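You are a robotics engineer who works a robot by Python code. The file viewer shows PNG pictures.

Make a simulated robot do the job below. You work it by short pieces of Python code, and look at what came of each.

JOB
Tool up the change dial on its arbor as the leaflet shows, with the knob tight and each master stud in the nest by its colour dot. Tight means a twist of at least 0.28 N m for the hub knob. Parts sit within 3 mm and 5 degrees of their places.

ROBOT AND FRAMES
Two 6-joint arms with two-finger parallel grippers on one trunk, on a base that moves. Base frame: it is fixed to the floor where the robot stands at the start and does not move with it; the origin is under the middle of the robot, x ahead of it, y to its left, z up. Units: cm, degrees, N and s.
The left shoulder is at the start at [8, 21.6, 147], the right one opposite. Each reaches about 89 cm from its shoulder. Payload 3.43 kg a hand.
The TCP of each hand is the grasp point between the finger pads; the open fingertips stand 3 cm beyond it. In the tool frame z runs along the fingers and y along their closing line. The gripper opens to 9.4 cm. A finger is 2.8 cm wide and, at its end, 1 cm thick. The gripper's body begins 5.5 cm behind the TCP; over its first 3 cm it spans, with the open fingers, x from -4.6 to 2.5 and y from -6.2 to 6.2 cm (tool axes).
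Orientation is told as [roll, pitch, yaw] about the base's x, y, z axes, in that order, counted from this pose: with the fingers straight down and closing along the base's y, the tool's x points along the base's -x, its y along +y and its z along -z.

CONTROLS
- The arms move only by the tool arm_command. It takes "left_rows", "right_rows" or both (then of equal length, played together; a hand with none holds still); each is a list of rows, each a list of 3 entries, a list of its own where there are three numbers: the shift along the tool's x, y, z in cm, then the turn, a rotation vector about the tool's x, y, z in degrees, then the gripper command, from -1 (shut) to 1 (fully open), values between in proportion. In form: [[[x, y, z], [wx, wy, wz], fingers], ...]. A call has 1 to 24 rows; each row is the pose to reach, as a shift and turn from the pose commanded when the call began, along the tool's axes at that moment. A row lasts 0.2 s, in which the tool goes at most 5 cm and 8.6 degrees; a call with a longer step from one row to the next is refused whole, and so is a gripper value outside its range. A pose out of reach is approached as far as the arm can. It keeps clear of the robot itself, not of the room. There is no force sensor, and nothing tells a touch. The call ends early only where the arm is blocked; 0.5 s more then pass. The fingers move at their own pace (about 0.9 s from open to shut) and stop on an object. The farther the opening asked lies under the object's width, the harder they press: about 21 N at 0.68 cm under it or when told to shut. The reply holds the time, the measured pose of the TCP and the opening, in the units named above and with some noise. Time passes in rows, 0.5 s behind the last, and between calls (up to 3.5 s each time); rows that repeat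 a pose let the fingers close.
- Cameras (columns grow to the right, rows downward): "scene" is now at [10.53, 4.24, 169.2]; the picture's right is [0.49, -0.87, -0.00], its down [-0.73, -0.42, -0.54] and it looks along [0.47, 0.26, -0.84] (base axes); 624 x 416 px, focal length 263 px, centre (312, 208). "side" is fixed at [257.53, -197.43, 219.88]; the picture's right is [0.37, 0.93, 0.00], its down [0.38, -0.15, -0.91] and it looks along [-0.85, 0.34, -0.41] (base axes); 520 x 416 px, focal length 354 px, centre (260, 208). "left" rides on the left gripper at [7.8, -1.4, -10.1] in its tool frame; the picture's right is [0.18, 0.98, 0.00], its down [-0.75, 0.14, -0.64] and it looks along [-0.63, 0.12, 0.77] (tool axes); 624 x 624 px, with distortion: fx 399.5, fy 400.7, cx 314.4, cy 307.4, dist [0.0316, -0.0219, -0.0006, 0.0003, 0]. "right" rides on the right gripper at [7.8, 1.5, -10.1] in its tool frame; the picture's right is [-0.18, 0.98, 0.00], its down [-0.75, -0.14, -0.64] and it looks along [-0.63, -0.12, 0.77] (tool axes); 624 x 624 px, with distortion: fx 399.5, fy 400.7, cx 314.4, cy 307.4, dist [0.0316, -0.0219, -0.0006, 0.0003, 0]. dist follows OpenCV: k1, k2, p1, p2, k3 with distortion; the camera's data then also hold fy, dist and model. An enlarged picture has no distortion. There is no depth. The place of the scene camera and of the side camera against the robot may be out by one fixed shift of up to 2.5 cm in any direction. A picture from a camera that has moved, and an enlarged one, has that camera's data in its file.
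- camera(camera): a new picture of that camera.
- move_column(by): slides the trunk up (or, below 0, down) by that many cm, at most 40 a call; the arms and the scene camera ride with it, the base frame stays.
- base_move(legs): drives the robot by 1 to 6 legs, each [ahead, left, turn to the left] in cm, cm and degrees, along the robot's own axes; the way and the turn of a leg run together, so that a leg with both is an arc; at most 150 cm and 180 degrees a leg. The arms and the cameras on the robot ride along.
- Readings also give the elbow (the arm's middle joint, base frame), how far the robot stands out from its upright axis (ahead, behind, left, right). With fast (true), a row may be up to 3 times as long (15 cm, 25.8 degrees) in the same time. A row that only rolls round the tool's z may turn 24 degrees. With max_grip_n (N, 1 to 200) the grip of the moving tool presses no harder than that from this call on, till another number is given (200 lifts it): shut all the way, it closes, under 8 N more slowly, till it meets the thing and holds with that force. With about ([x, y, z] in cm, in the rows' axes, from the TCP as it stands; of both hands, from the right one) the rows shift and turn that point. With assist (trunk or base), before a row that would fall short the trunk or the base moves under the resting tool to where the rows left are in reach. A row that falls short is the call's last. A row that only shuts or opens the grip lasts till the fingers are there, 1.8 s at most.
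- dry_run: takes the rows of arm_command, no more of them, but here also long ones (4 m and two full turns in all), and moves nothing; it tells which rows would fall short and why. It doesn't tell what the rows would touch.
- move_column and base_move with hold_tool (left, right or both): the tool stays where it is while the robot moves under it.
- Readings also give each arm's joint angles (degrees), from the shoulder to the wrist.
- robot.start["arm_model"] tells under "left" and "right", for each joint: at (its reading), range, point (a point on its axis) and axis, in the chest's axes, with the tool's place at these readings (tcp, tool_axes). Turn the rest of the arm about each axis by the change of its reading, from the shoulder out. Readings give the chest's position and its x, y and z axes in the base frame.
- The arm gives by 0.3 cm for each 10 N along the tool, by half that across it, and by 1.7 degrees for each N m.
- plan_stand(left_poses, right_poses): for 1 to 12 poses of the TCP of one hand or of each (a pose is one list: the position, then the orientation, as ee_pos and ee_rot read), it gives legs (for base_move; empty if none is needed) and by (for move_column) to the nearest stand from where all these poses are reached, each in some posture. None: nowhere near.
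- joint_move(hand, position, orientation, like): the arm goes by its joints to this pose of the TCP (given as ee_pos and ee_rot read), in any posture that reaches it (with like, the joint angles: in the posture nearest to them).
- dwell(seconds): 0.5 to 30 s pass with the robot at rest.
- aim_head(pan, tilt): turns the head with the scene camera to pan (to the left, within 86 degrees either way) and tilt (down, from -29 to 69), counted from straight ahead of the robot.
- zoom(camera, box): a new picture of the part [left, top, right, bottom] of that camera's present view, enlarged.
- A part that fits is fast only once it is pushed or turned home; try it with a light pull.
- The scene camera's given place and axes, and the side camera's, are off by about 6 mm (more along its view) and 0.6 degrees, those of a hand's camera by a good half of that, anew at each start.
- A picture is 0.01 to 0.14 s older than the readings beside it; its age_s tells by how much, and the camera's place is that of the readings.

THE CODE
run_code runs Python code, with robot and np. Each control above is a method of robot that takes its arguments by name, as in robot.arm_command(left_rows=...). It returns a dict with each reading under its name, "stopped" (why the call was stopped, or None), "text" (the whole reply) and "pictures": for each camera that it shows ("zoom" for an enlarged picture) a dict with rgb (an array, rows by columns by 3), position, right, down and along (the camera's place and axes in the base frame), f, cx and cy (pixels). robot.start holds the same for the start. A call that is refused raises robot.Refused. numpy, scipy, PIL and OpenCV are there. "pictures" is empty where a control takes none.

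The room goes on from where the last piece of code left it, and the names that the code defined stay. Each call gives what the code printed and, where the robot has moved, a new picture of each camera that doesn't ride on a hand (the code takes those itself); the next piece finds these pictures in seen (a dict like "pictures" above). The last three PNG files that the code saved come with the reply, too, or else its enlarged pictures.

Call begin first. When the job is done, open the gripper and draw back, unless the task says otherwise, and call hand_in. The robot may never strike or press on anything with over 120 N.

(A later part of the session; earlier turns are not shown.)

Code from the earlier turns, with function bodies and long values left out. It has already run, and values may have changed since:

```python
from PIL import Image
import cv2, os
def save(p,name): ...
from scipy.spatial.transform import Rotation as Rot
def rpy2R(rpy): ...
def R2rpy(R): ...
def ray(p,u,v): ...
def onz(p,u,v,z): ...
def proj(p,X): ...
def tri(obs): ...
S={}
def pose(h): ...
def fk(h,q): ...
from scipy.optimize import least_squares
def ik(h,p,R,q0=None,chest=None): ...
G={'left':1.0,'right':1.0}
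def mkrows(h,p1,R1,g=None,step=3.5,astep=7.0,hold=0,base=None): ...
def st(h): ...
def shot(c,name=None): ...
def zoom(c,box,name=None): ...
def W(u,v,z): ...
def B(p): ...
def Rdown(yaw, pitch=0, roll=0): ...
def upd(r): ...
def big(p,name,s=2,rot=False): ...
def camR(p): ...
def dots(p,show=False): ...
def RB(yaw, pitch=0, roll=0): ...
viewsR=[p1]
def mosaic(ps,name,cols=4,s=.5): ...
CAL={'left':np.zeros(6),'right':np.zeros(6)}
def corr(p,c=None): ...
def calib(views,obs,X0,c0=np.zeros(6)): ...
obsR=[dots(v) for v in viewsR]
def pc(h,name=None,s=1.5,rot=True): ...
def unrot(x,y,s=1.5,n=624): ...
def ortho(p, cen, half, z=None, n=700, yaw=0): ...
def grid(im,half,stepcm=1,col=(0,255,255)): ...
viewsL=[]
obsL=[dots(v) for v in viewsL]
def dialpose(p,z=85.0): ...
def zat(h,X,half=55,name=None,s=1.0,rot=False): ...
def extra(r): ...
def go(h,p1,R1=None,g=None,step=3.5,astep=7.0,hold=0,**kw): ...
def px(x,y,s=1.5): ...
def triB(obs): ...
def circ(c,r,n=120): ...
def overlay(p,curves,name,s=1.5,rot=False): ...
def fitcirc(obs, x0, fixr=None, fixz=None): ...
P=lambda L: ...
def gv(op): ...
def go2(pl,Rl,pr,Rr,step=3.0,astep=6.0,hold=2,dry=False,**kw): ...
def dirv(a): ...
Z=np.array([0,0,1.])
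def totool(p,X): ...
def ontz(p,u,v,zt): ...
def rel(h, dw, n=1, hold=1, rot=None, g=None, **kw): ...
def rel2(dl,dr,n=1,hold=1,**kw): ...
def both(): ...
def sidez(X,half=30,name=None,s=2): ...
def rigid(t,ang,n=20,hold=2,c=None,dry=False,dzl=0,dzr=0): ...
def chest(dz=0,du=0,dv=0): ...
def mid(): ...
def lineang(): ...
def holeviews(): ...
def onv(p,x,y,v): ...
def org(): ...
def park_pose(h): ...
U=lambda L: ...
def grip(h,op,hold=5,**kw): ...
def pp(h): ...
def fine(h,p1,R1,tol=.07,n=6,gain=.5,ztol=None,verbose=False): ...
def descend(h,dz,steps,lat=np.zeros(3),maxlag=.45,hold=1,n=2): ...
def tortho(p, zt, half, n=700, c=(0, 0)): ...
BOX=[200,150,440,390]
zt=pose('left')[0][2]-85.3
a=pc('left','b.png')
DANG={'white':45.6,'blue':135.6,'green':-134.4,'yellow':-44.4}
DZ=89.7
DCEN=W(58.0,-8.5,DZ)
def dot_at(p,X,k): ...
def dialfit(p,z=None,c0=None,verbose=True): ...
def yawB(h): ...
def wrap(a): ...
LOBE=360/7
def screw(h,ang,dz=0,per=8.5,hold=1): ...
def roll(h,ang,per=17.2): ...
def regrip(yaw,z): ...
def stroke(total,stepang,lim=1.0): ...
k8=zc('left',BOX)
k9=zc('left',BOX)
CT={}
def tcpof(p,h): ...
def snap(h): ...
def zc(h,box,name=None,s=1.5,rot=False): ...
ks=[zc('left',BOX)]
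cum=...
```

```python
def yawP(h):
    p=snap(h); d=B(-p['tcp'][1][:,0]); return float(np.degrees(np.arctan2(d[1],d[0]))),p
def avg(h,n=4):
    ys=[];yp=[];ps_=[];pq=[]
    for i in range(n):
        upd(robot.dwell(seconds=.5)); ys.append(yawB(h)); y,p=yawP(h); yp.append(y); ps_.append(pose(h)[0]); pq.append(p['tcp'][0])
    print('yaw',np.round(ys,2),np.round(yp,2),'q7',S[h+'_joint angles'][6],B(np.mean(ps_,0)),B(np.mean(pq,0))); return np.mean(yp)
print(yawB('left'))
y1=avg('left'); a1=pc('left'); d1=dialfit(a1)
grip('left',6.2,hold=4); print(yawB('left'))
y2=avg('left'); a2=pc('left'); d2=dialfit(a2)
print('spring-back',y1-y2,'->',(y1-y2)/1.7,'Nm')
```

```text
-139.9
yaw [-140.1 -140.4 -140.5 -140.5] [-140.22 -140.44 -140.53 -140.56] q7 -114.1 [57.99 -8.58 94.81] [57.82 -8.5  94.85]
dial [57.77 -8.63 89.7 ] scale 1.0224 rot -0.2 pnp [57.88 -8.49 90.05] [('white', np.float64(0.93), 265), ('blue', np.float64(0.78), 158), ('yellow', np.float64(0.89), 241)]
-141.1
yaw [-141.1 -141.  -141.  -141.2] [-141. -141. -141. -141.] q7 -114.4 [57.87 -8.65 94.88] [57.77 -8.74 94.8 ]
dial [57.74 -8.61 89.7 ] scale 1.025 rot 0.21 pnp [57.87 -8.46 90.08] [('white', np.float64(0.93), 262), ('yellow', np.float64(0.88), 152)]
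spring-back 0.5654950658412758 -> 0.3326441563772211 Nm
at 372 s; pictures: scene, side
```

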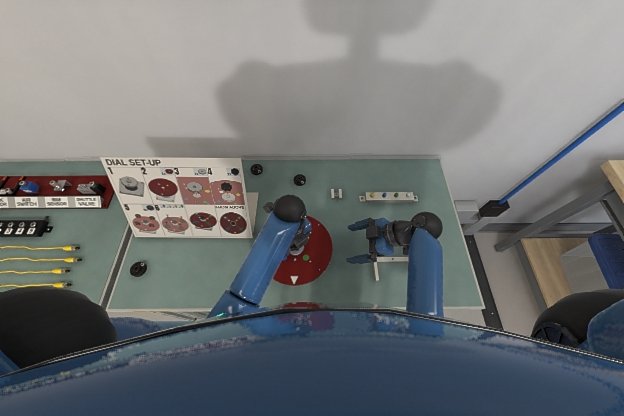

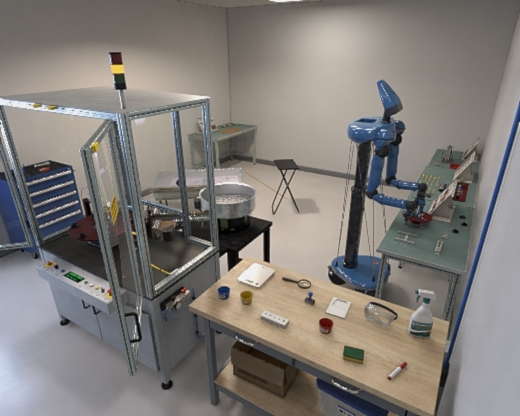

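```python
def dial_reg(pA,pB,z=DZ):
    # rigid motion of the dial's ortho image from A to B (=error of reported poses): returns du,dv,dyaw to be added to B's pose
    out=[]
    for p in(pA,pB):
        im=ortho(p,DCEN,13,z=z,n=650); f=im.astype(np.float32); s=f.sum(2)+1
        out.append((cv2.GaussianBlur(f[...,0]/s,(0,0),1.0),im))
    yy,xx=np.mgrid[:650,:650]; r=np.hypot(xx-324.5,yy-324.5)/25
    m=(r>3.8)&(r<12.8)
    for p in(pA,pB):
        msk=np.zeros((624,624,3),np.uint8); msk[8:175,8:-8]=255; msk[8:300,8:90]=255; msk[8:300,520:-8]=255
        q=dict(p); q['rgb']=msk; m&=ortho(q,DCEN,13,z=z,n=650)[...,0]>250
    Wm=np.eye(2,3,dtype=np.float32)
    cc,Wm=cv2.findTransformECC(out[0][0],out[1][0],Wm,cv2.MOTION_EUCLIDEAN,(3,100,1e-6),cv2.erode(m.astype(np.uint8),np.ones((7,7))),1)
    c=Wm@np.array([324.5,324.5,1])-324.5
    return c[1]/25,c[0]/25,float(np.degrees(np.arctan2(Wm[1,0],Wm[0,0]))),cc
def ypic(p): d=B(-p['tcp'][1][:,0]); return float(np.degrees(np.arctan2(d[1],d[0])))
pA=pc('left'); print('a1 vs a2',dial_reg(a2,a1),ypic(a1)-ypic(a2))
grip('left',4.8,hold=1); grip('left',0,hold=4); pp('left')
screw('left',8,0,per=2,hold=0); pB=pc('left'); kB=zc('left',BOX)
grip('left',6.2,hold=4); pC=pc('left'); kC=zc('left',BOX)
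for nm,p in(('gripped',pB),('released',pC)):
    r_=dial_reg(pA,p); print(nm,np.round(r_,3),'true yaw change',round(ypic(p)-ypic(pA)+r_[2],2))
Image.fromarray(np.hstack([grid(ortho(k,W(57.9,-8.5,93.75),3,n=600),3,.5) for k in (ks[-1],kC)])).save('b.png'); big(pC,'a.png',1.5,True)
```

```text
a1 vs a2 (np.float64(-0.030387220345437525), np.float64(0.015878894291818144), 0.057174768298864365, 0.9828181282012601) 0.4447356703338414
left [57.82 -8.66 94.83] [   0.     0.1 -141.1] 4.23
  turn 8 lag 1.0 pos [57.81 -8.66 94.83] rot [0.0, 0.0] open 4.23 q7 -121.6 
gripped [-0.02 -0.06  0.03  0.97] true yaw change -7.06
released [ 0.01 -0.06  0.08  0.99] true yaw change -8.11
at 378 s; pictures: scene, side, b.png, a.png
```

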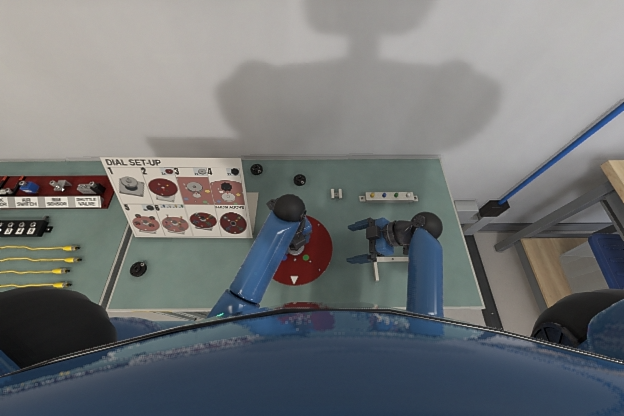

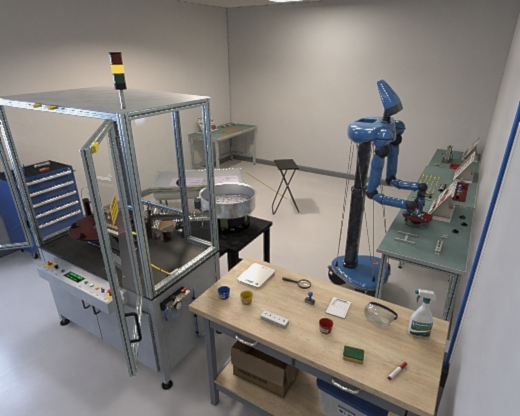

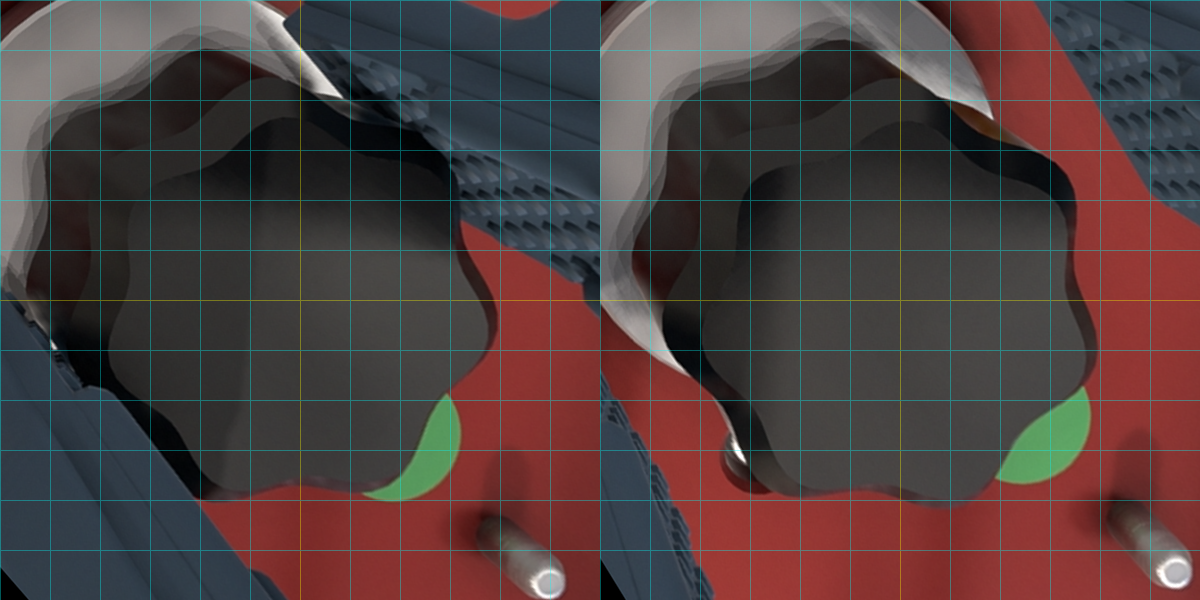

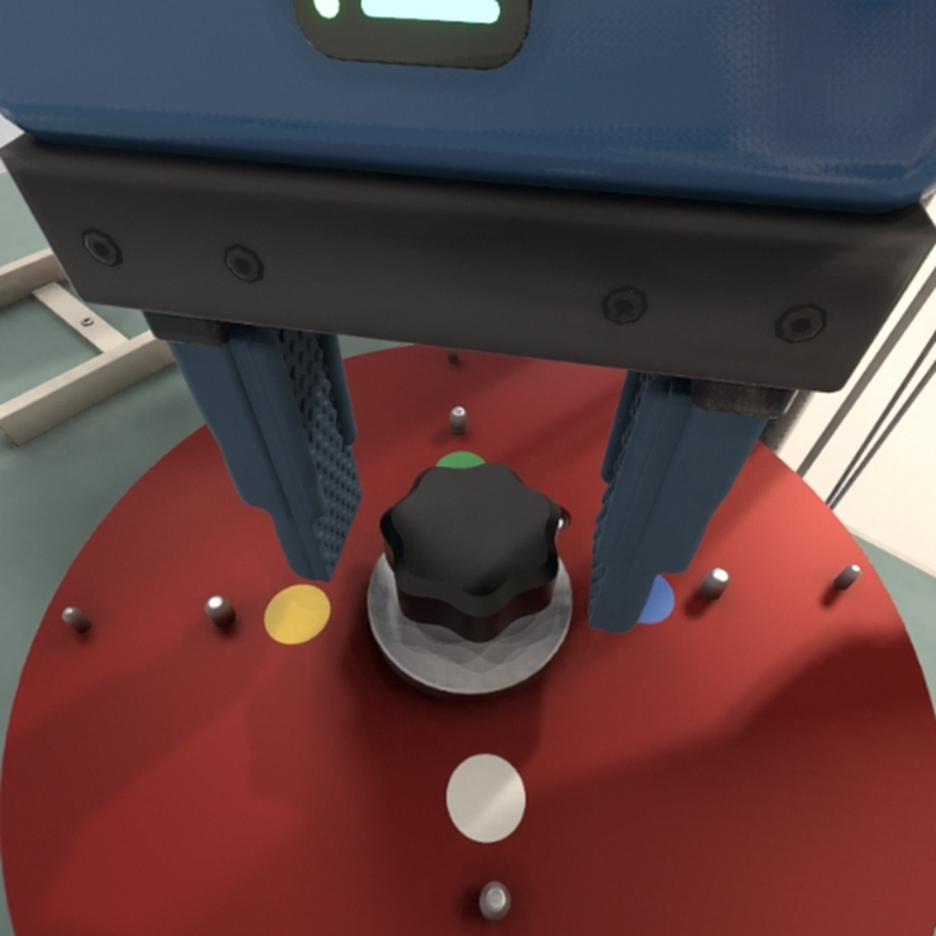

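```python
rel('left',4*Z,n=4); roll('left',-150); go('left',W(58,-8.5,99),RB(0),g=1,hold=2)
p0=pc('left'); s0=pose('left')[0]; cmd=np.zeros(3)
for d in [(.1,0,0),(.1,0,0),(.1,0,0),(0,.1,0),(0,.1,0),(-.1,0,0),(-.1,0,0),(0,-.1,0),(0,-.1,0),(-.1,0,0),(0,0,-.3),(0,0,-.3),(0,0,-.3)]:
    rel('left',W(*d),hold=1); cmd+=d; p=pc('left'); r_=dial_reg(p0,p)
    dp=B(p['tcp'][0]-p0['tcp'][0])
    print('cmd',cmd,'S',B(pose('left')[0]-s0),'pic',dp,'true',dp[:2]+np.array(r_[:2]),round(r_[2],2))
```

```text
cmd [0.1 0.  0. ] S [ 0.1   0.03 -0.04] pic [ 0.08  0.01 -0.15] true [0.13 0.02] -0.04
cmd [0.2 0.  0. ] S [ 0.22 -0.11  0.02] pic [ 0.2  -0.03 -0.14] true [0.23 0.04] 0.09
cmd [0.3 0.  0. ] S [ 0.37  0.17 -0.12] pic [ 0.32 -0.   -0.2 ] true [0.36 0.13] 0.09
cmd [0.3 0.1 0. ] S [ 0.27  0.28 -0.08] pic [ 0.42  0.14 -0.07] true [0.4 0.2] -0.09
cmd [0.3 0.2 0. ] S [ 0.4   0.27 -0.08] pic [ 0.39  0.4  -0.26] true [0.41 0.34] -0.01
cmd [0.2 0.2 0. ] S [0.25 0.19 0.01] pic [ 0.21  0.29 -0.07] true [0.3  0.33] -0.06
cmd [0.1 0.2 0. ] S [ 0.18  0.23 -0.03] pic [ 0.15  0.29 -0.18] true [0.21 0.2 ] -0.13
cmd [0.1 0.1 0. ] S [ 0.23 -0.02  0.02] pic [0.21 0.17 0.02] true [0.19 0.1 ] 0.0
cmd [0.1 0.  0. ] S [ 0.07 -0.18  0.08] pic [ 0.22 -0.12  0.08] true [ 0.22 -0.1 ] -0.04
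cmd [0. 0. 0.] S [ 0.07 -0.16  0.07] pic [ 0.23 -0.1   0.07] true [ 0.22 -0.08] -0.05
cmd [ 0.   0.  -0.3] S [ 0.06 -0.02 -0.31] pic [ 0.16 -0.   -0.35] true [ 0.14 -0.06] -0.05
cmd [ 0.   0.  -0.6] S [ 0.05 -0.05 -0.65] pic [ 0.13 -0.07 -0.81] true [ 0.17 -0.04] -0.03
cmd [ 0.   0.  -0.9] S [-0.04 -0.11 -0.89] pic [-0.02 -0.06 -1.06] true [ 0.08 -0.03] 0.1
at 389 s; pictures: scene, side
```

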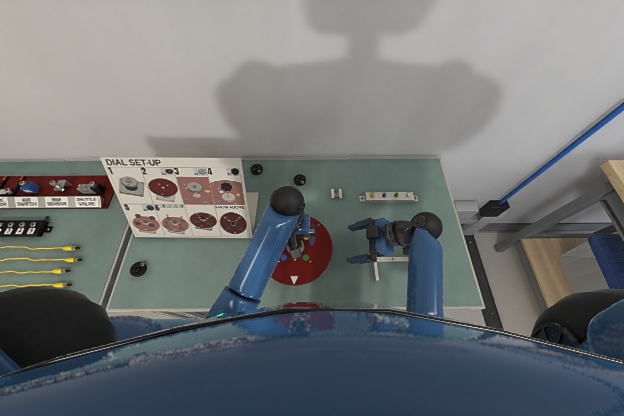

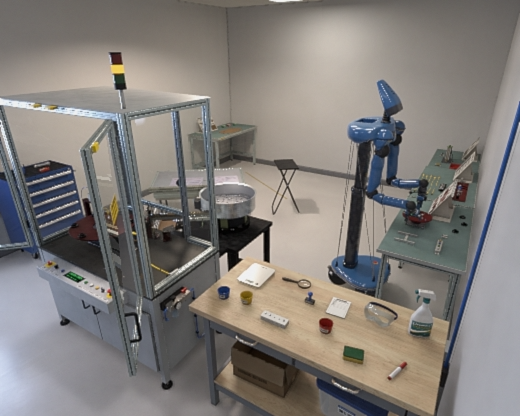

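```python
N4=W(53,44,83.2)
go('left',W(53,20,98),RB(0)); go('left',N4+10*Z,RB(0),hold=2); pp('left')
n1=zat('left',N4,85,'a.png',1.5,True)
go('left',N4+10*Z,RB(100),hold=2); pp('left')
n2=zat('left',N4,85,'b.png',1.5,True)
```

```text
miss left 0.51 0.3 left joints allow a turn about the tool's z of: [140.0, -200.0] [28.7, -10.1, 0.0, 117.5, 0.1, -107.5, -28.8]
  miss left 0.83 0.41 left joints allow a turn about the tool's z of: [110.0, -220.0] [55.4, 15.9, 0.0, 80.0, 0.0, -96.1, -55.0]
left [53.55 43.76 93.78] [-0.1  0.   0.4] 9.4
  miss left 0.7 0.3 left joints allow a turn about the tool's z of: [210.0, -120.0] [56.7, 15.4, 0.0, 79.2, -0.1, -94.4, 43.5]
left [52.42 44.29 92.94] [  0.1  -0.2 100.2] 9.4
at 397 s; pictures: scene, side, a.png, b.png
```

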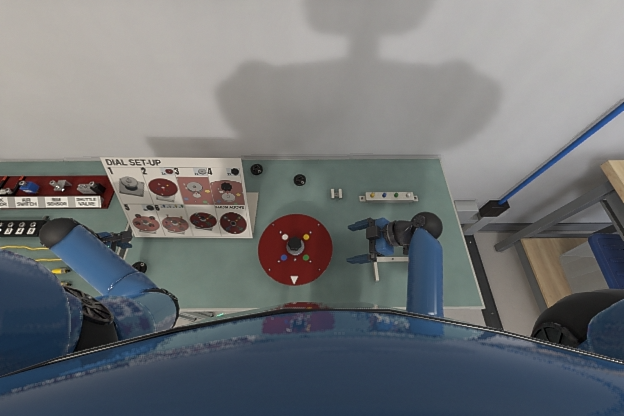

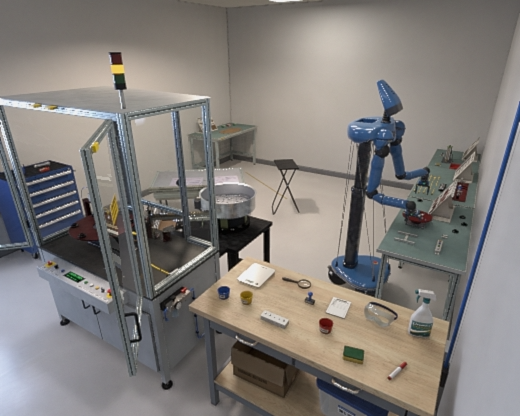

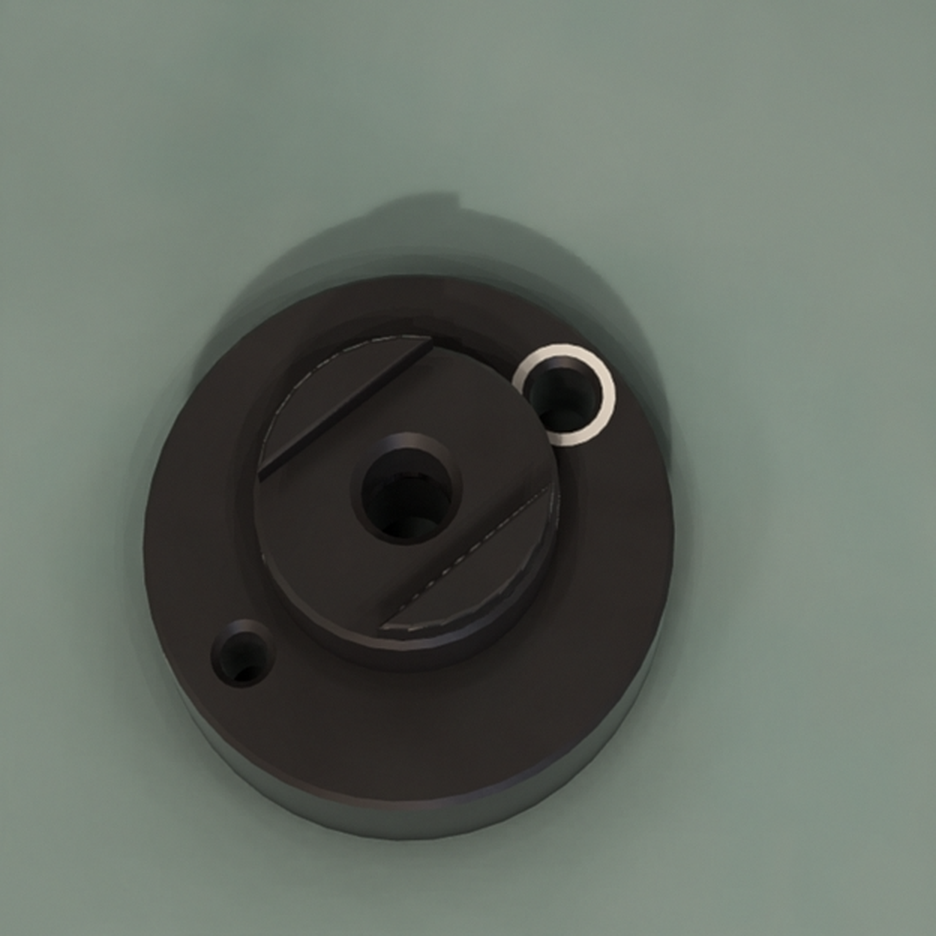

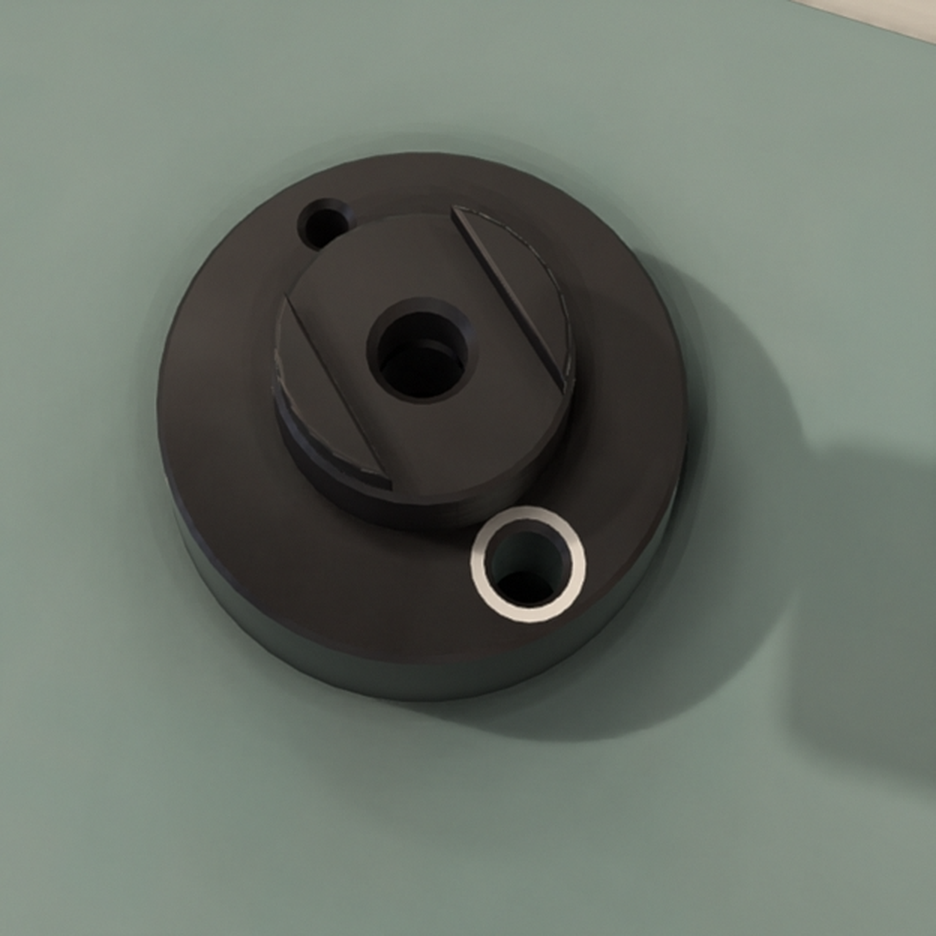

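```python
ring=triB([(n1,*unrot(564,395)),(n2,*unrot(528,564))]); sm=triB([(n1,*unrot(242,653)),(n2,*unrot(326,225))]); ce=triB([(n1,*unrot(406,489)),(n2,*unrot(422,350))])
print(np.linalg.norm(ring-sm), np.degrees(np.arctan2(*B(ring-sm)[[1,0]])))
x=fitcirc([(n1,U([(415,275),(145,540),(405,800),(673,530),(230,740),(590,733),(230,348)])),(n2,U([(425,152),(158,405),(420,655),(686,410),(240,222),(610,225)]))],[*ring,2.5])
for dz in (.8,1.0,1.2): print(dz,np.linalg.norm((onz(n2,*unrot(420,701),x[2]-dz)-x[:3])[:2]))
Image.fromarray(np.hstack([grid(ortho(k,x[:3],3.2,n=640),3.2,.5) for k in (n1,n2)])).save('a.png')
```

```text
[53.82 43.24 83.48] [0.05, 0.05]
[50.87 45.64 83.53] [0.04, 0.04]
[52.35 44.44 84.29] [0.05, 0.05]
3.80581759642573 -39.06625850721756
circle [52.34 44.43 83.53] r 2.466 rms 0.042
0.8 2.5609122016711168
1.0 2.5037263424609395
1.2 2.446541876739153
at 397 s; pictures: a.png
```

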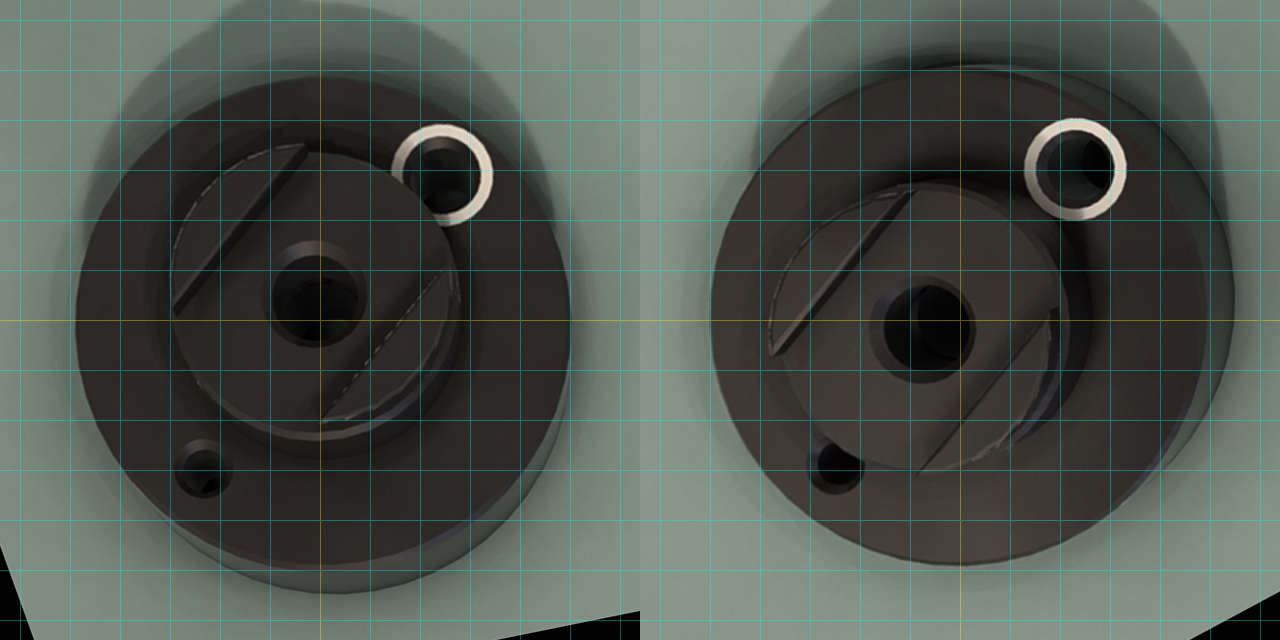

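```python
def calib2(h,sets,tips,r0=4.9):
    # sets: list of (views, obs, centre0, z, angle offset); tips: list of (pic,(u,v),(x,y,z) in tool)
    nv=sum(len(s[0]) for s in sets)
    def f(x):
        c=x[:6]; res=[]; j=7+3*len(sets)
        for si,(vs,ob,c0,z,a0) in enumerate(sets):
            cx,cy,da=x[7+3*si:10+3*si]
            for v,o in zip(vs,ob):
                e=x[j:j+6]; j+=6
                q=corr(v,c); P0=tcpof(v,h)[0]; Re=Rot.from_rotvec(np.radians(e[3:]))
                ks=[k for k in DANG if k in o]
                Xs=np.array([np.array([c0[0]+cx,c0[1]+cy,z])+r0*dirv(DANG[k]+a0+da) for k in ks])
                Xs=P0+Re.apply(Xs-P0)+e[:3]
                res+=list(((proj(q,Xs)-np.array([o[k][:2] for k in ks]))/.25).ravel())+list(e[:3]/.07)+list(e[3:]/.12)
        for p,uv,(sx,y) in tips:
            q=corr(p,c); P0,Rt=tcpof(p,h)
            res+=list((proj(q,P0+Rt@np.array([sx*x[6],y,3.0]))[0]-uv)/1.5)
        return np.r_[res,c[:3]/.4,c[3:]/.4,(x[6]-1.3)/.1]
    x0=np.zeros(7+3*len(sets)+6*nv); x0[6]=1.3
    s=least_squares(f,x0); cov=np.linalg.inv(s.jac.T@s.jac)
    print(h,'chi',np.sqrt(np.mean(s.fun**2)),'cal',s.x[:7],'sd',np.sqrt(np.diag(cov))[:7],'old',CAL[h]); print(s.x[7:7+3*len(sets)],np.round(s.fun[-7-2*len(tips):-7],1))
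    return s.x[:6]
def obs_of(p):
    o={}
    for k,an in DANG.items():
        r=dot_at(p,DCEN+4.9*dirv(an),k)
        if r is not None and r[2]>235: o[k]=proj(p,r[0])[0]
    return o
ex=[a,a2,pC,p0,p]; eo=[obs_of(v) for v in ex]; print([list(o) for o in eo])
D0=W(56.35,-41.5,85)
vL=viewsL[0]; vR=viewsR[0]
# fingertip corners at full opening (raw pixels from the earlier pictures)
tipsL=[(vL,np.array(unrot(270,571)),(1,4.77)),(vL,np.array(unrot(307,488)),(-1,4.77)),(vL,np.array(unrot(658,638)),(1,-4.77))]
tipsR=[(vR,np.array(px(287,346)),(1,-4.77)),(vR,np.array(px(323,428)),(-1,-4.77)),(vR,np.array(px(671,279)),(1,4.77))]
cL=calib2('left',[(viewsL,obsL,D0,85.0,130.1),([v for v,o in zip(ex,eo) if len(o)>1],[o for o in eo if len(o)>1],DCEN,89.7,0)],tipsL)
cR=calib2('right',[(viewsR,obsR,D0,85.0,130.1)],tipsR)
```

```text
[['white', 'yellow'], ['white'], ['white'], ['white', 'blue', 'green', 'yellow'], ['white', 'blue', 'green', 'yellow']]
left chi 0.502533481780668 cal [ 0.01 -0.23 -0.28 -0.02  0.16  0.02  1.34] sd [0.06 0.04 0.02 0.09 0.18 0.17 0.04] old [-0.32 -0.08 -0.58  0.09  0.97  0.06]
[-0.06 -0.04 -0.25 -0.13 -0.09 -0.68] [-0.6 -0.4 -0.7 -0.8  0.3  0. ]
right chi 0.4934828409643568 cal [-0.27  0.24 -0.55 -0.21  0.11 -0.03  1.29] sd [0.06 0.04 0.03 0.09 0.17 0.16 0.04] old [-0.39  0.44 -0.46  0.15  0.38  0.06]
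[ 0.05  0.02 -0.11] [ 0.3 -1.2 -0.4 -2.  -1.  -0.7]
at 397 s; pictures: none, as the robot has not moved
```

```python
CAL['left']=cL; CAL['right']=cR
n1=corr(n1); n2=corr(n2)
ring=triB([(n1,*unrot(564,395)),(n2,*unrot(528,564))]); sm=triB([(n1,*unrot(242,653)),(n2,*unrot(326,225))]); ce=triB([(n1,*unrot(406,489)),(n2,*unrot(422,350))])
print(np.linalg.norm(ring-sm))
from scipy.ndimage import map_coordinates
def edgefit(g,c,r,sign,rng=6,n=72,keep=.6,minstr=0):
    # fit circle in image g (float) near c,r (px): sign=+1 brighter outside, -1 darker outside
    c=np.array(c,float)
    for it in range(3):
        an=np.linspace(0,2*np.pi,n,endpoint=False); t=np.arange(-rng,rng+.01,.25)
        xs=c[0]+(r+t)[None]*np.cos(an)[:,None]; ys=c[1]+(r+t)[None]*np.sin(an)[:,None]
        v=map_coordinates(g,[ys,xs],order=1); d=sign*np.gradient(v,axis=1)
        j=d.argmax(1); stg=d.max(1); ok=stg>max(minstr,np.quantile(stg,1-keep)*.6)
        P_=np.stack([xs[np.arange(n),j],ys[np.arange(n),j]],1)[ok]
        s=least_squares(lambda x:np.hypot(*(P_-x[:2]).T)-x[2],[*c,r],loss='cauchy',f_scale=.6)
        c,r=s.x[:2],s.x[2]; rng=max(3,rng*.6)
    return c,r,int((np.abs(s.fun)<1).sum())
def nestfit(p,c0,z,show=None,half=3.4):
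    # returns centre, ring direction (bench deg), hole spacing; plane = top of the nest's base disc
    n=int(half*200); im=ortho(p,c0,half,z=z,n=n); f=im.astype(np.float32); g=cv2.GaussianBlur(f.mean(2),(0,0),1.2); m0=(n-1)/2
    def ann(a,b):
        yy,xx=np.mgrid[-70:71,-70:71]; r=np.hypot(xx,yy); k=((r>=a)&(r<=b)).astype(np.float32); return k/k.sum()
    lg=np.log(g+8)
    sc_=cv2.filter2D(lg,-1,ann(42,49))-.5*cv2.filter2D(lg,-1,ann(20,35))-.5*cv2.filter2D(lg,-1,ann(54,60))
    y,x=np.unravel_index(sc_.argmax(),sc_.shape)
    cr,rr,nr=edgefit(lg,(x,y),40,+1)
    # small hole: dark disc 3.8 cm from the ring, across the centre
    s2=cv2.filter2D(lg,-1,ann(32,42))-cv2.filter2D(lg,-1,ann(0,22))
    yy,xx=np.mgrid[:n,:n]; d=np.hypot(xx-cr[0],yy-cr[1]); mx,my=(xx+cr[0])/2-m0,(yy+cr[1])/2-m0
    s2[(np.abs(d-380)>16)|(np.hypot(mx,my)>45)]=-9
    y2,x2=np.unravel_index(s2.argmax(),s2.shape)
    # the dark bore lies 0.08 below the face: allow for its parallax
    cs,rs,ns=edgefit(lg,(x2,y2),23,+1,rng=5)
    toW=lambda q,zz=z: W(B(c0)[0]-(q[1]-m0)/100,B(c0)[1]-(q[0]-m0)/100,zz)
    Pr=toW(cr); Ps=toW(cs); o=np.array(p['position']); Ps=o+(Ps-o)*(o[2]-z+.045)/(o[2]-z); Ps[2]=z
    c=(Pr+Ps)/2; d=B(Pr-Ps); an=float(np.degrees(np.arctan2(d[1],d[0]))); L=float(np.linalg.norm(d))
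    print('nest',B(c),'dir',round(an,1),'spacing',round(L,3),'ring r',round(rr),nr,'hole r',round(rs),ns)
    vis=np.clip((f/255)**.6*255,0,255).astype(np.uint8)
    toP=lambda X:(int(round((m0-(B(X)[1]-B(c0)[1])*100)*8)),int(round((m0-(B(X)[0]-B(c0)[0])*100)*8)))
    for X_,r_ in((Pr,40),(Ps,30),(c,248)): cv2.circle(vis,toP(X_),r_*8,(0,255,0),1,cv2.LINE_AA,3)
    if show: Image.fromarray(vis).save(show)
    return c,an,L,vis
c4=(ring+sm)/2
r1=nestfit(n1,c4,83.2); r2=nestfit(n2,c4,83.2)
N4=c4.copy(); R=RB(50.9)
go('left',N4*[1,1,0]+88.6*Z,R,g=gv(7.0),step=1.5,hold=2); pp('left')
n3=zat('left',N4,110); r3=nestfit(n3,N4,83.2)
Image.fromarray(np.hstack([r1[3],r2[3],r3[3]])).save('a.png')
```

```text
[53.78 43.25 83.49] [0.02, 0.02]
[50.88 45.63 83.52] [0.01, 0.01]
[52.33 44.44 84.27] [0.01, 0.01]
3.7494485446771213
nest [52.41 44.46 83.2 ] dir -38.7 spacing 3.811 ring r 38 60 hole r 24 41
nest [52.25 44.59 83.2 ] dir -38.9 spacing 3.869 ring r 39 72 hole r 24 31
left [52.31 44.31 88.78] [-0.3  0.  50.5] 7.0
nest [52.36 44.46 83.2 ] dir -39.0 spacing 3.788 ring r 38 72 hole r 21 71
at 399 s; pictures: scene, side
```

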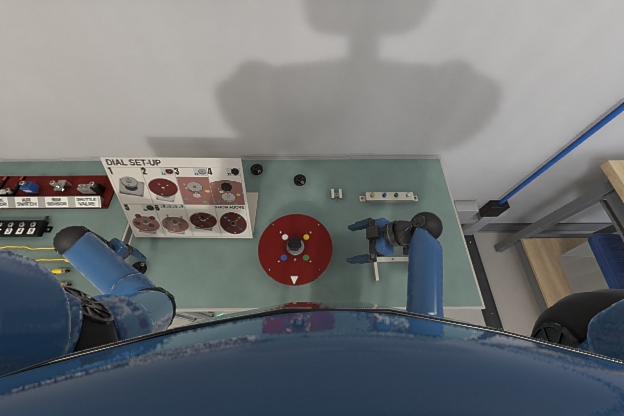

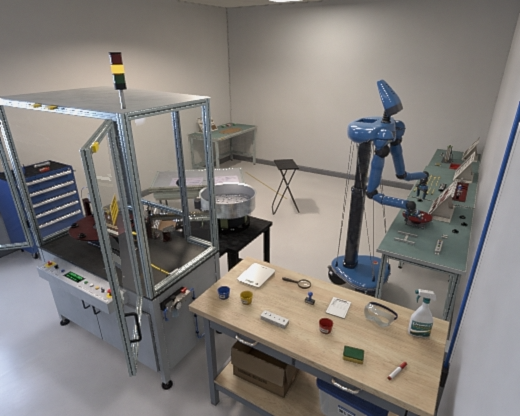

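```python
Image.fromarray(np.hstack([r2[3],r3[3]])).save('a.png'); big(n3['full'],'b.png',1.2,True)
```

```text
at 399 s; pictures: a.png, b.png
```

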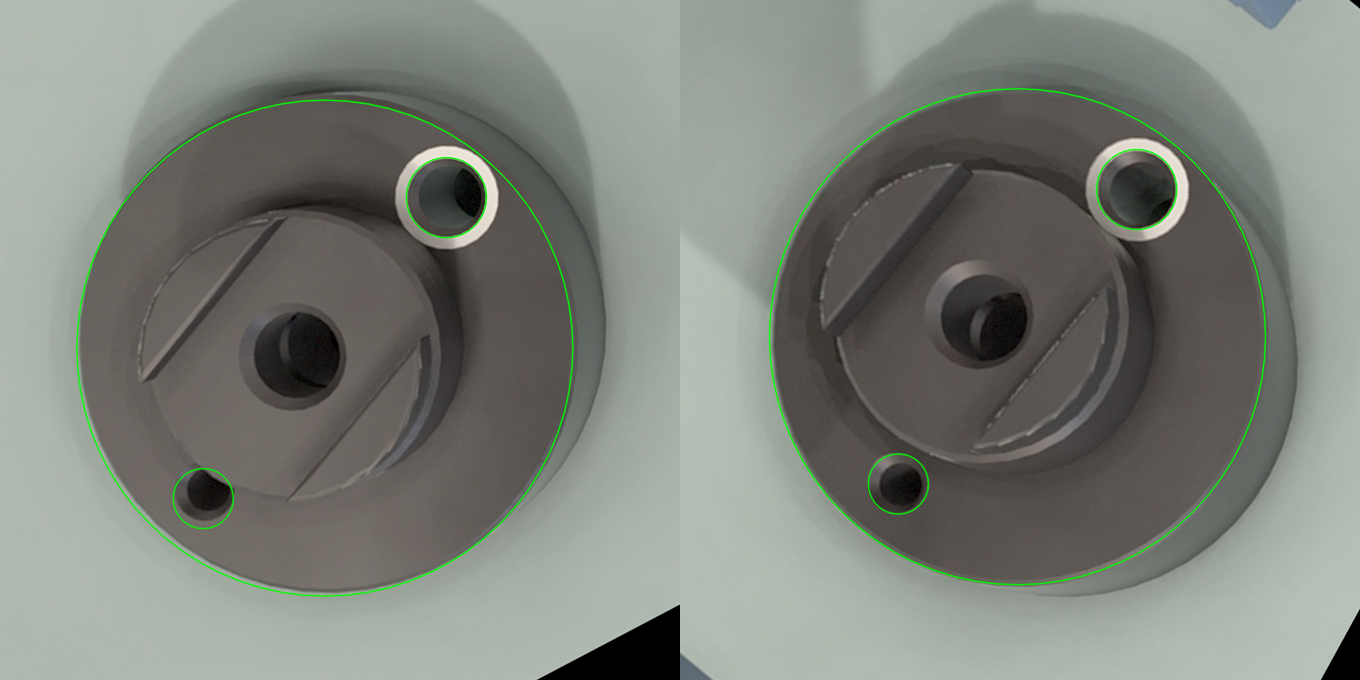

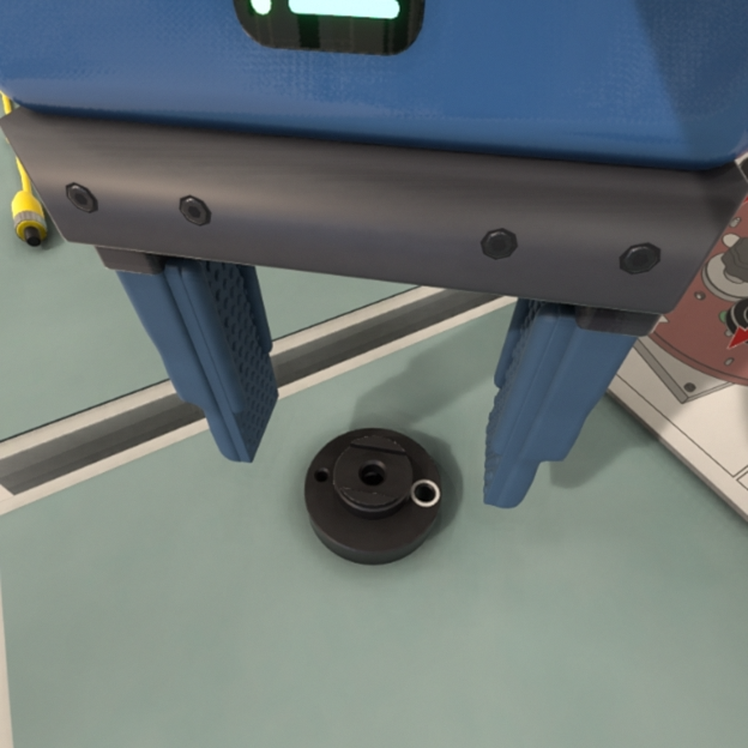

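```python
def inhand(h,zt,show=None):
    p=zc(h,[190,140,440,390]); P0,Rt=p['tcp']
    # express the picture in a level frame fixed to the tool (bench axes = tool at yaw 0)
    Q=RB(0)@Rt.T; q=dict(p); q['position']=Q@(np.array(p['position'])-P0)
    for k in('right','down','along'): q[k]=Q@np.array(p[k])
    c,an,L,vis=nestfit(q,np.array([0,0,-zt]),-zt,show)
    o=q['position']; c2=o+(c-o)*3.8/L
    ct=RB(0).T@c; ct2=RB(0).T@c2
    print('in hand',ct,'by size',ct2,'ring dir rel. to yaw',round(an,1)); return ct,an,ct2
N4,an4=r3[0],r3[1]; R=RB(an4+90)
tp=N4.copy(); tp[2]=85.25
go('left',tp,R,step=.8,hold=2); pp('left')
n4=zat('left',N4,120); r4=nestfit(n4,N4,83.2); print(totool(n4,r4[0]),B(n4['tcp'][0]))
grip('left',5.6,hold=1); grip('left',0,hold=4); pp('left')
zg=(pose('left')[0][2]+snap('left')['tcp'][0][2]+n4['tcp'][0][2])/3
rel('left',3*Z,n=4); pp('left')
ih=inhand('left',zg-83.2,'a.png')
```

```text
left [52.36 44.55 85.08] [ 0.  -0.4 51.1] 7.0
nest [52.43 44.59 83.2 ] dir -38.8 spacing 3.771 ring r 38 67 hole r 21 53
[ 0.13 -0.07  1.89] [52.45 44.72 85.09]
left [52.34 44.57 85.03] [-0.2 -0.3 51.1] 4.94
left [52.39 44.45 88.28] [-0.2 -0.3 51.1] 4.94
nest [-0.09 -0.04 -1.85] dir -90.1 spacing 3.668 ring r 38 64 hole r 27 21
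in hand [ 0.09 -0.04  1.85] by size [-0.2   0.01  2.28] ring dir rel. to yaw -90.1
at 404 s; pictures: scene, side, a.png
```

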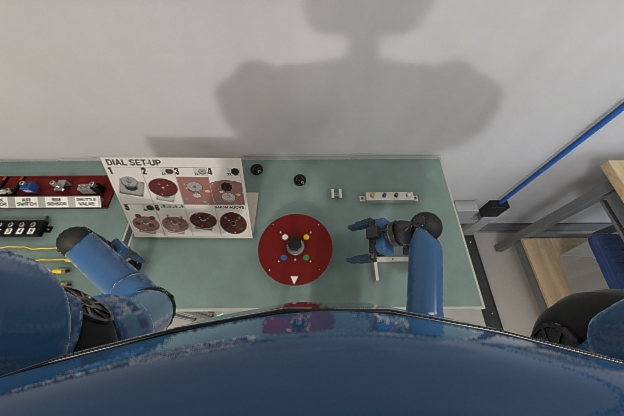

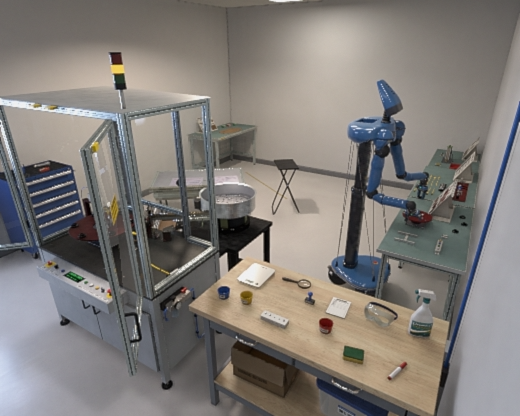

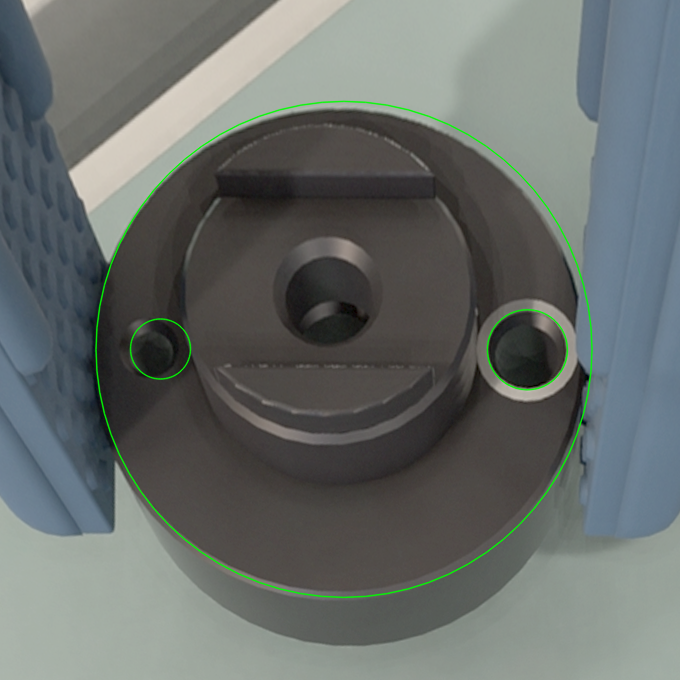

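```python
DCEN=W(57.9,-8.5,DZ)
def station(k): return DCEN+9.0*dirv(DANG[k]-.3)
yaw=DANG['blue']-.3+180+90-360; R=RB(yaw); print(yaw)
go('left',pose('left')[0]*[1,1,0]+96*Z,R,step=2.5)
tp=station('blue')+3.0*dirv(yaw); tp[2]=96
go('left',tp,R,step=3); tp[2]=94.4; go('left',tp,R,step=.8,hold=2); pp('left')
v1=zat('left',station('blue')+.5*Z,85,'a.png',1.5,True); big(v1['full'],'b.png',1.5,True); dialfit(v1['full']);
```

```text
45.299999999999955
left [53.61 -0.02 94.33] [ 0.1  0.  45.2] 4.94
dial [57.86 -8.57 89.7 ] scale 0.9938 rot -0.59 pnp [57.91 -8.58 89.61] [('white', np.float64(0.92), 262), ('blue', np.float64(0.82), 236)]
at 410 s; pictures: scene, side, a.png, b.png
```

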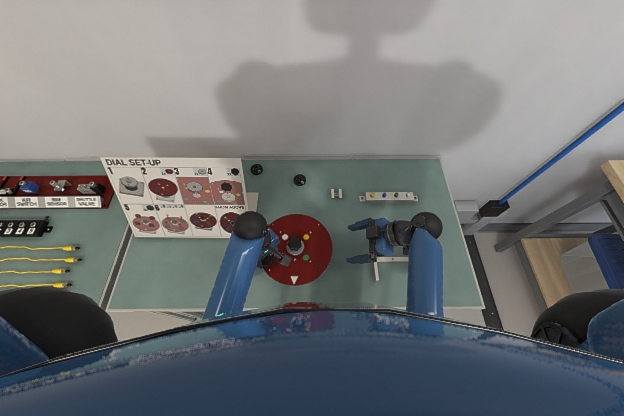

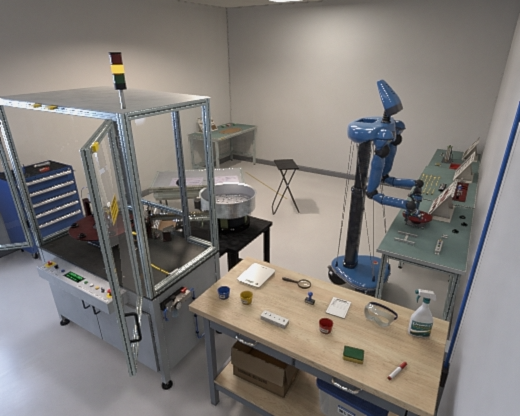

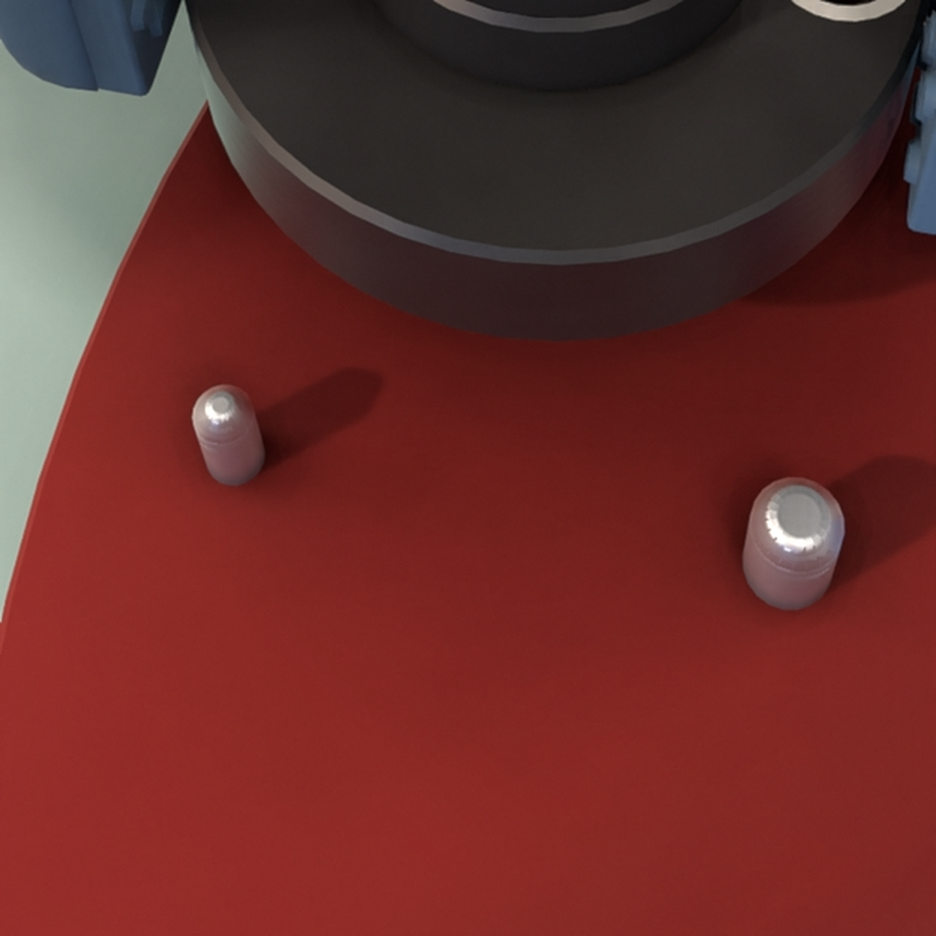

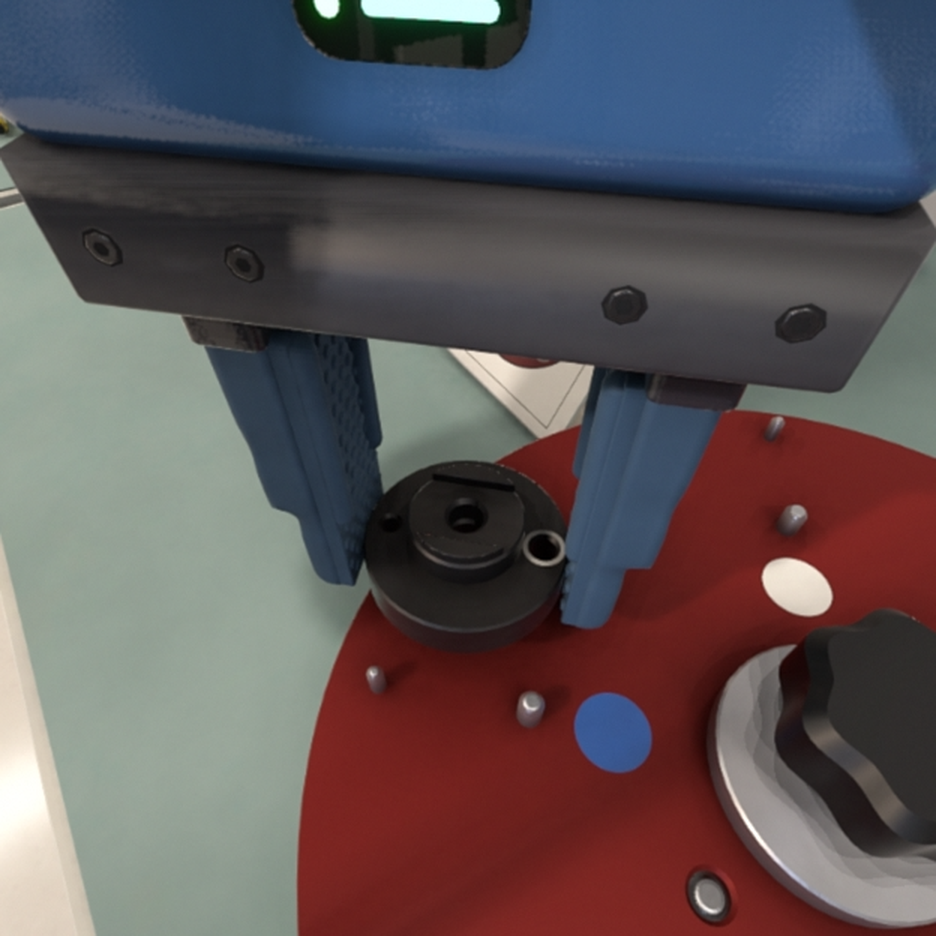

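```python
for z in(90.6,90.7):
    po,pi2=[totool(v1,onz(v1,*unrot(*uv),z)) for uv in[(220,402),(799,513)]]; print(z,po,pi2,np.linalg.norm(po-pi2))
print([totool(v1,onz(v1,*unrot(*uv),89.7)) for uv in[(234,455),(788,563)]])
po,pi2=[onz(v1,*unrot(*uv),90.65) for uv in[(220,402),(799,513)]]
pm=(po+pi2)/2; df=dialfit(v1['full']); print('pins mid',B(pm),'model',B(df[0]+9*dirv(DANG['blue']+df[1])),'dir',np.degrees(np.arctan2(*B(pi2-po)[[1,0]])),ypic(v1))
```

```text
90.6 [3.03 1.7  3.72] [ 3.05 -2.08  3.72] 3.775150233594013
90.7 [3.07 1.67 3.62] [ 3.09 -2.08  3.62] 3.7481142455558887
[array([3.04, 1.7 , 4.62]), array([ 3.06, -2.08,  4.62])]
dial [57.86 -8.57 89.7 ] scale 0.9938 rot -0.59 pnp [57.91 -8.58 89.61] [('white', np.float64(0.92), 262), ('blue', np.float64(0.82), 236)]
pins mid [51.67 -2.38 90.65] model [51.49 -2.2  89.7 ] dir -45.04439241335649 45.25791133817739
at 410 s; pictures: none, as the robot has not moved
```

```python
po,pi2=[onz(v1,*unrot(*uv),90.6) for uv in[(220,402),(799,513)]]; pm=(po+pi2)/2
def dotsat(p):
    o={}
    for k,an in DANG.items():
        r=dot_at(p,DCEN+4.9*dirv(an),k)
        if r is not None: o[k]=(r[0],r[2])
    return o
d1=dotsat(v1['full']); print({k:(B(v[0]),v[1]) for k,v in d1.items()},np.linalg.norm((pm-d1['blue'][0])[:2]))
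nh=np.array([.05,0,1.92])
def relt(h,d,w=(0,0,0),n=1,hold=1):
    rows=[[(np.array(d,float)*(i+1)/n).tolist(),(np.array(w,float)*(i+1)/n).tolist(),G[h]] for i in range(n)]
    return upd(robot.arm_command(**{h+'_rows':rows+[rows[-1]]*hold}))
e=totool(v1,pm)-nh; relt('left',[e[0],e[1],.25],[0,0,.3],n=4,hold=2); pp('left')
f2=pc('left','a.png'); d2=dotsat(f2); print({k:(B(v[0]),v[1]) for k,v in d2.items()})
for k in d2:
    if k in d1: print(k,totool(f2,pm+d2[k][0]-d1[k][0])-nh)
print('no reg',totool(f2,pm)-nh)
```

```text
{'white': (array([61.3 , -5.12, 89.7 ]), 262), 'blue': (array([54.41, -5.12, 89.7 ]), 236)} 3.881982721266493
left [51.5  -2.15 94.11] [ 0.1  0.  45.2] 4.94
{'white': (array([61.23, -4.98, 89.7 ]), 188), 'green': (array([ 54.35, -11.88,  89.7 ]), 243)}
white [-0.06 -0.16  1.61]
no reg [-0.01 -0.31  1.61]
at 412 s; pictures: scene, side, a.png
```

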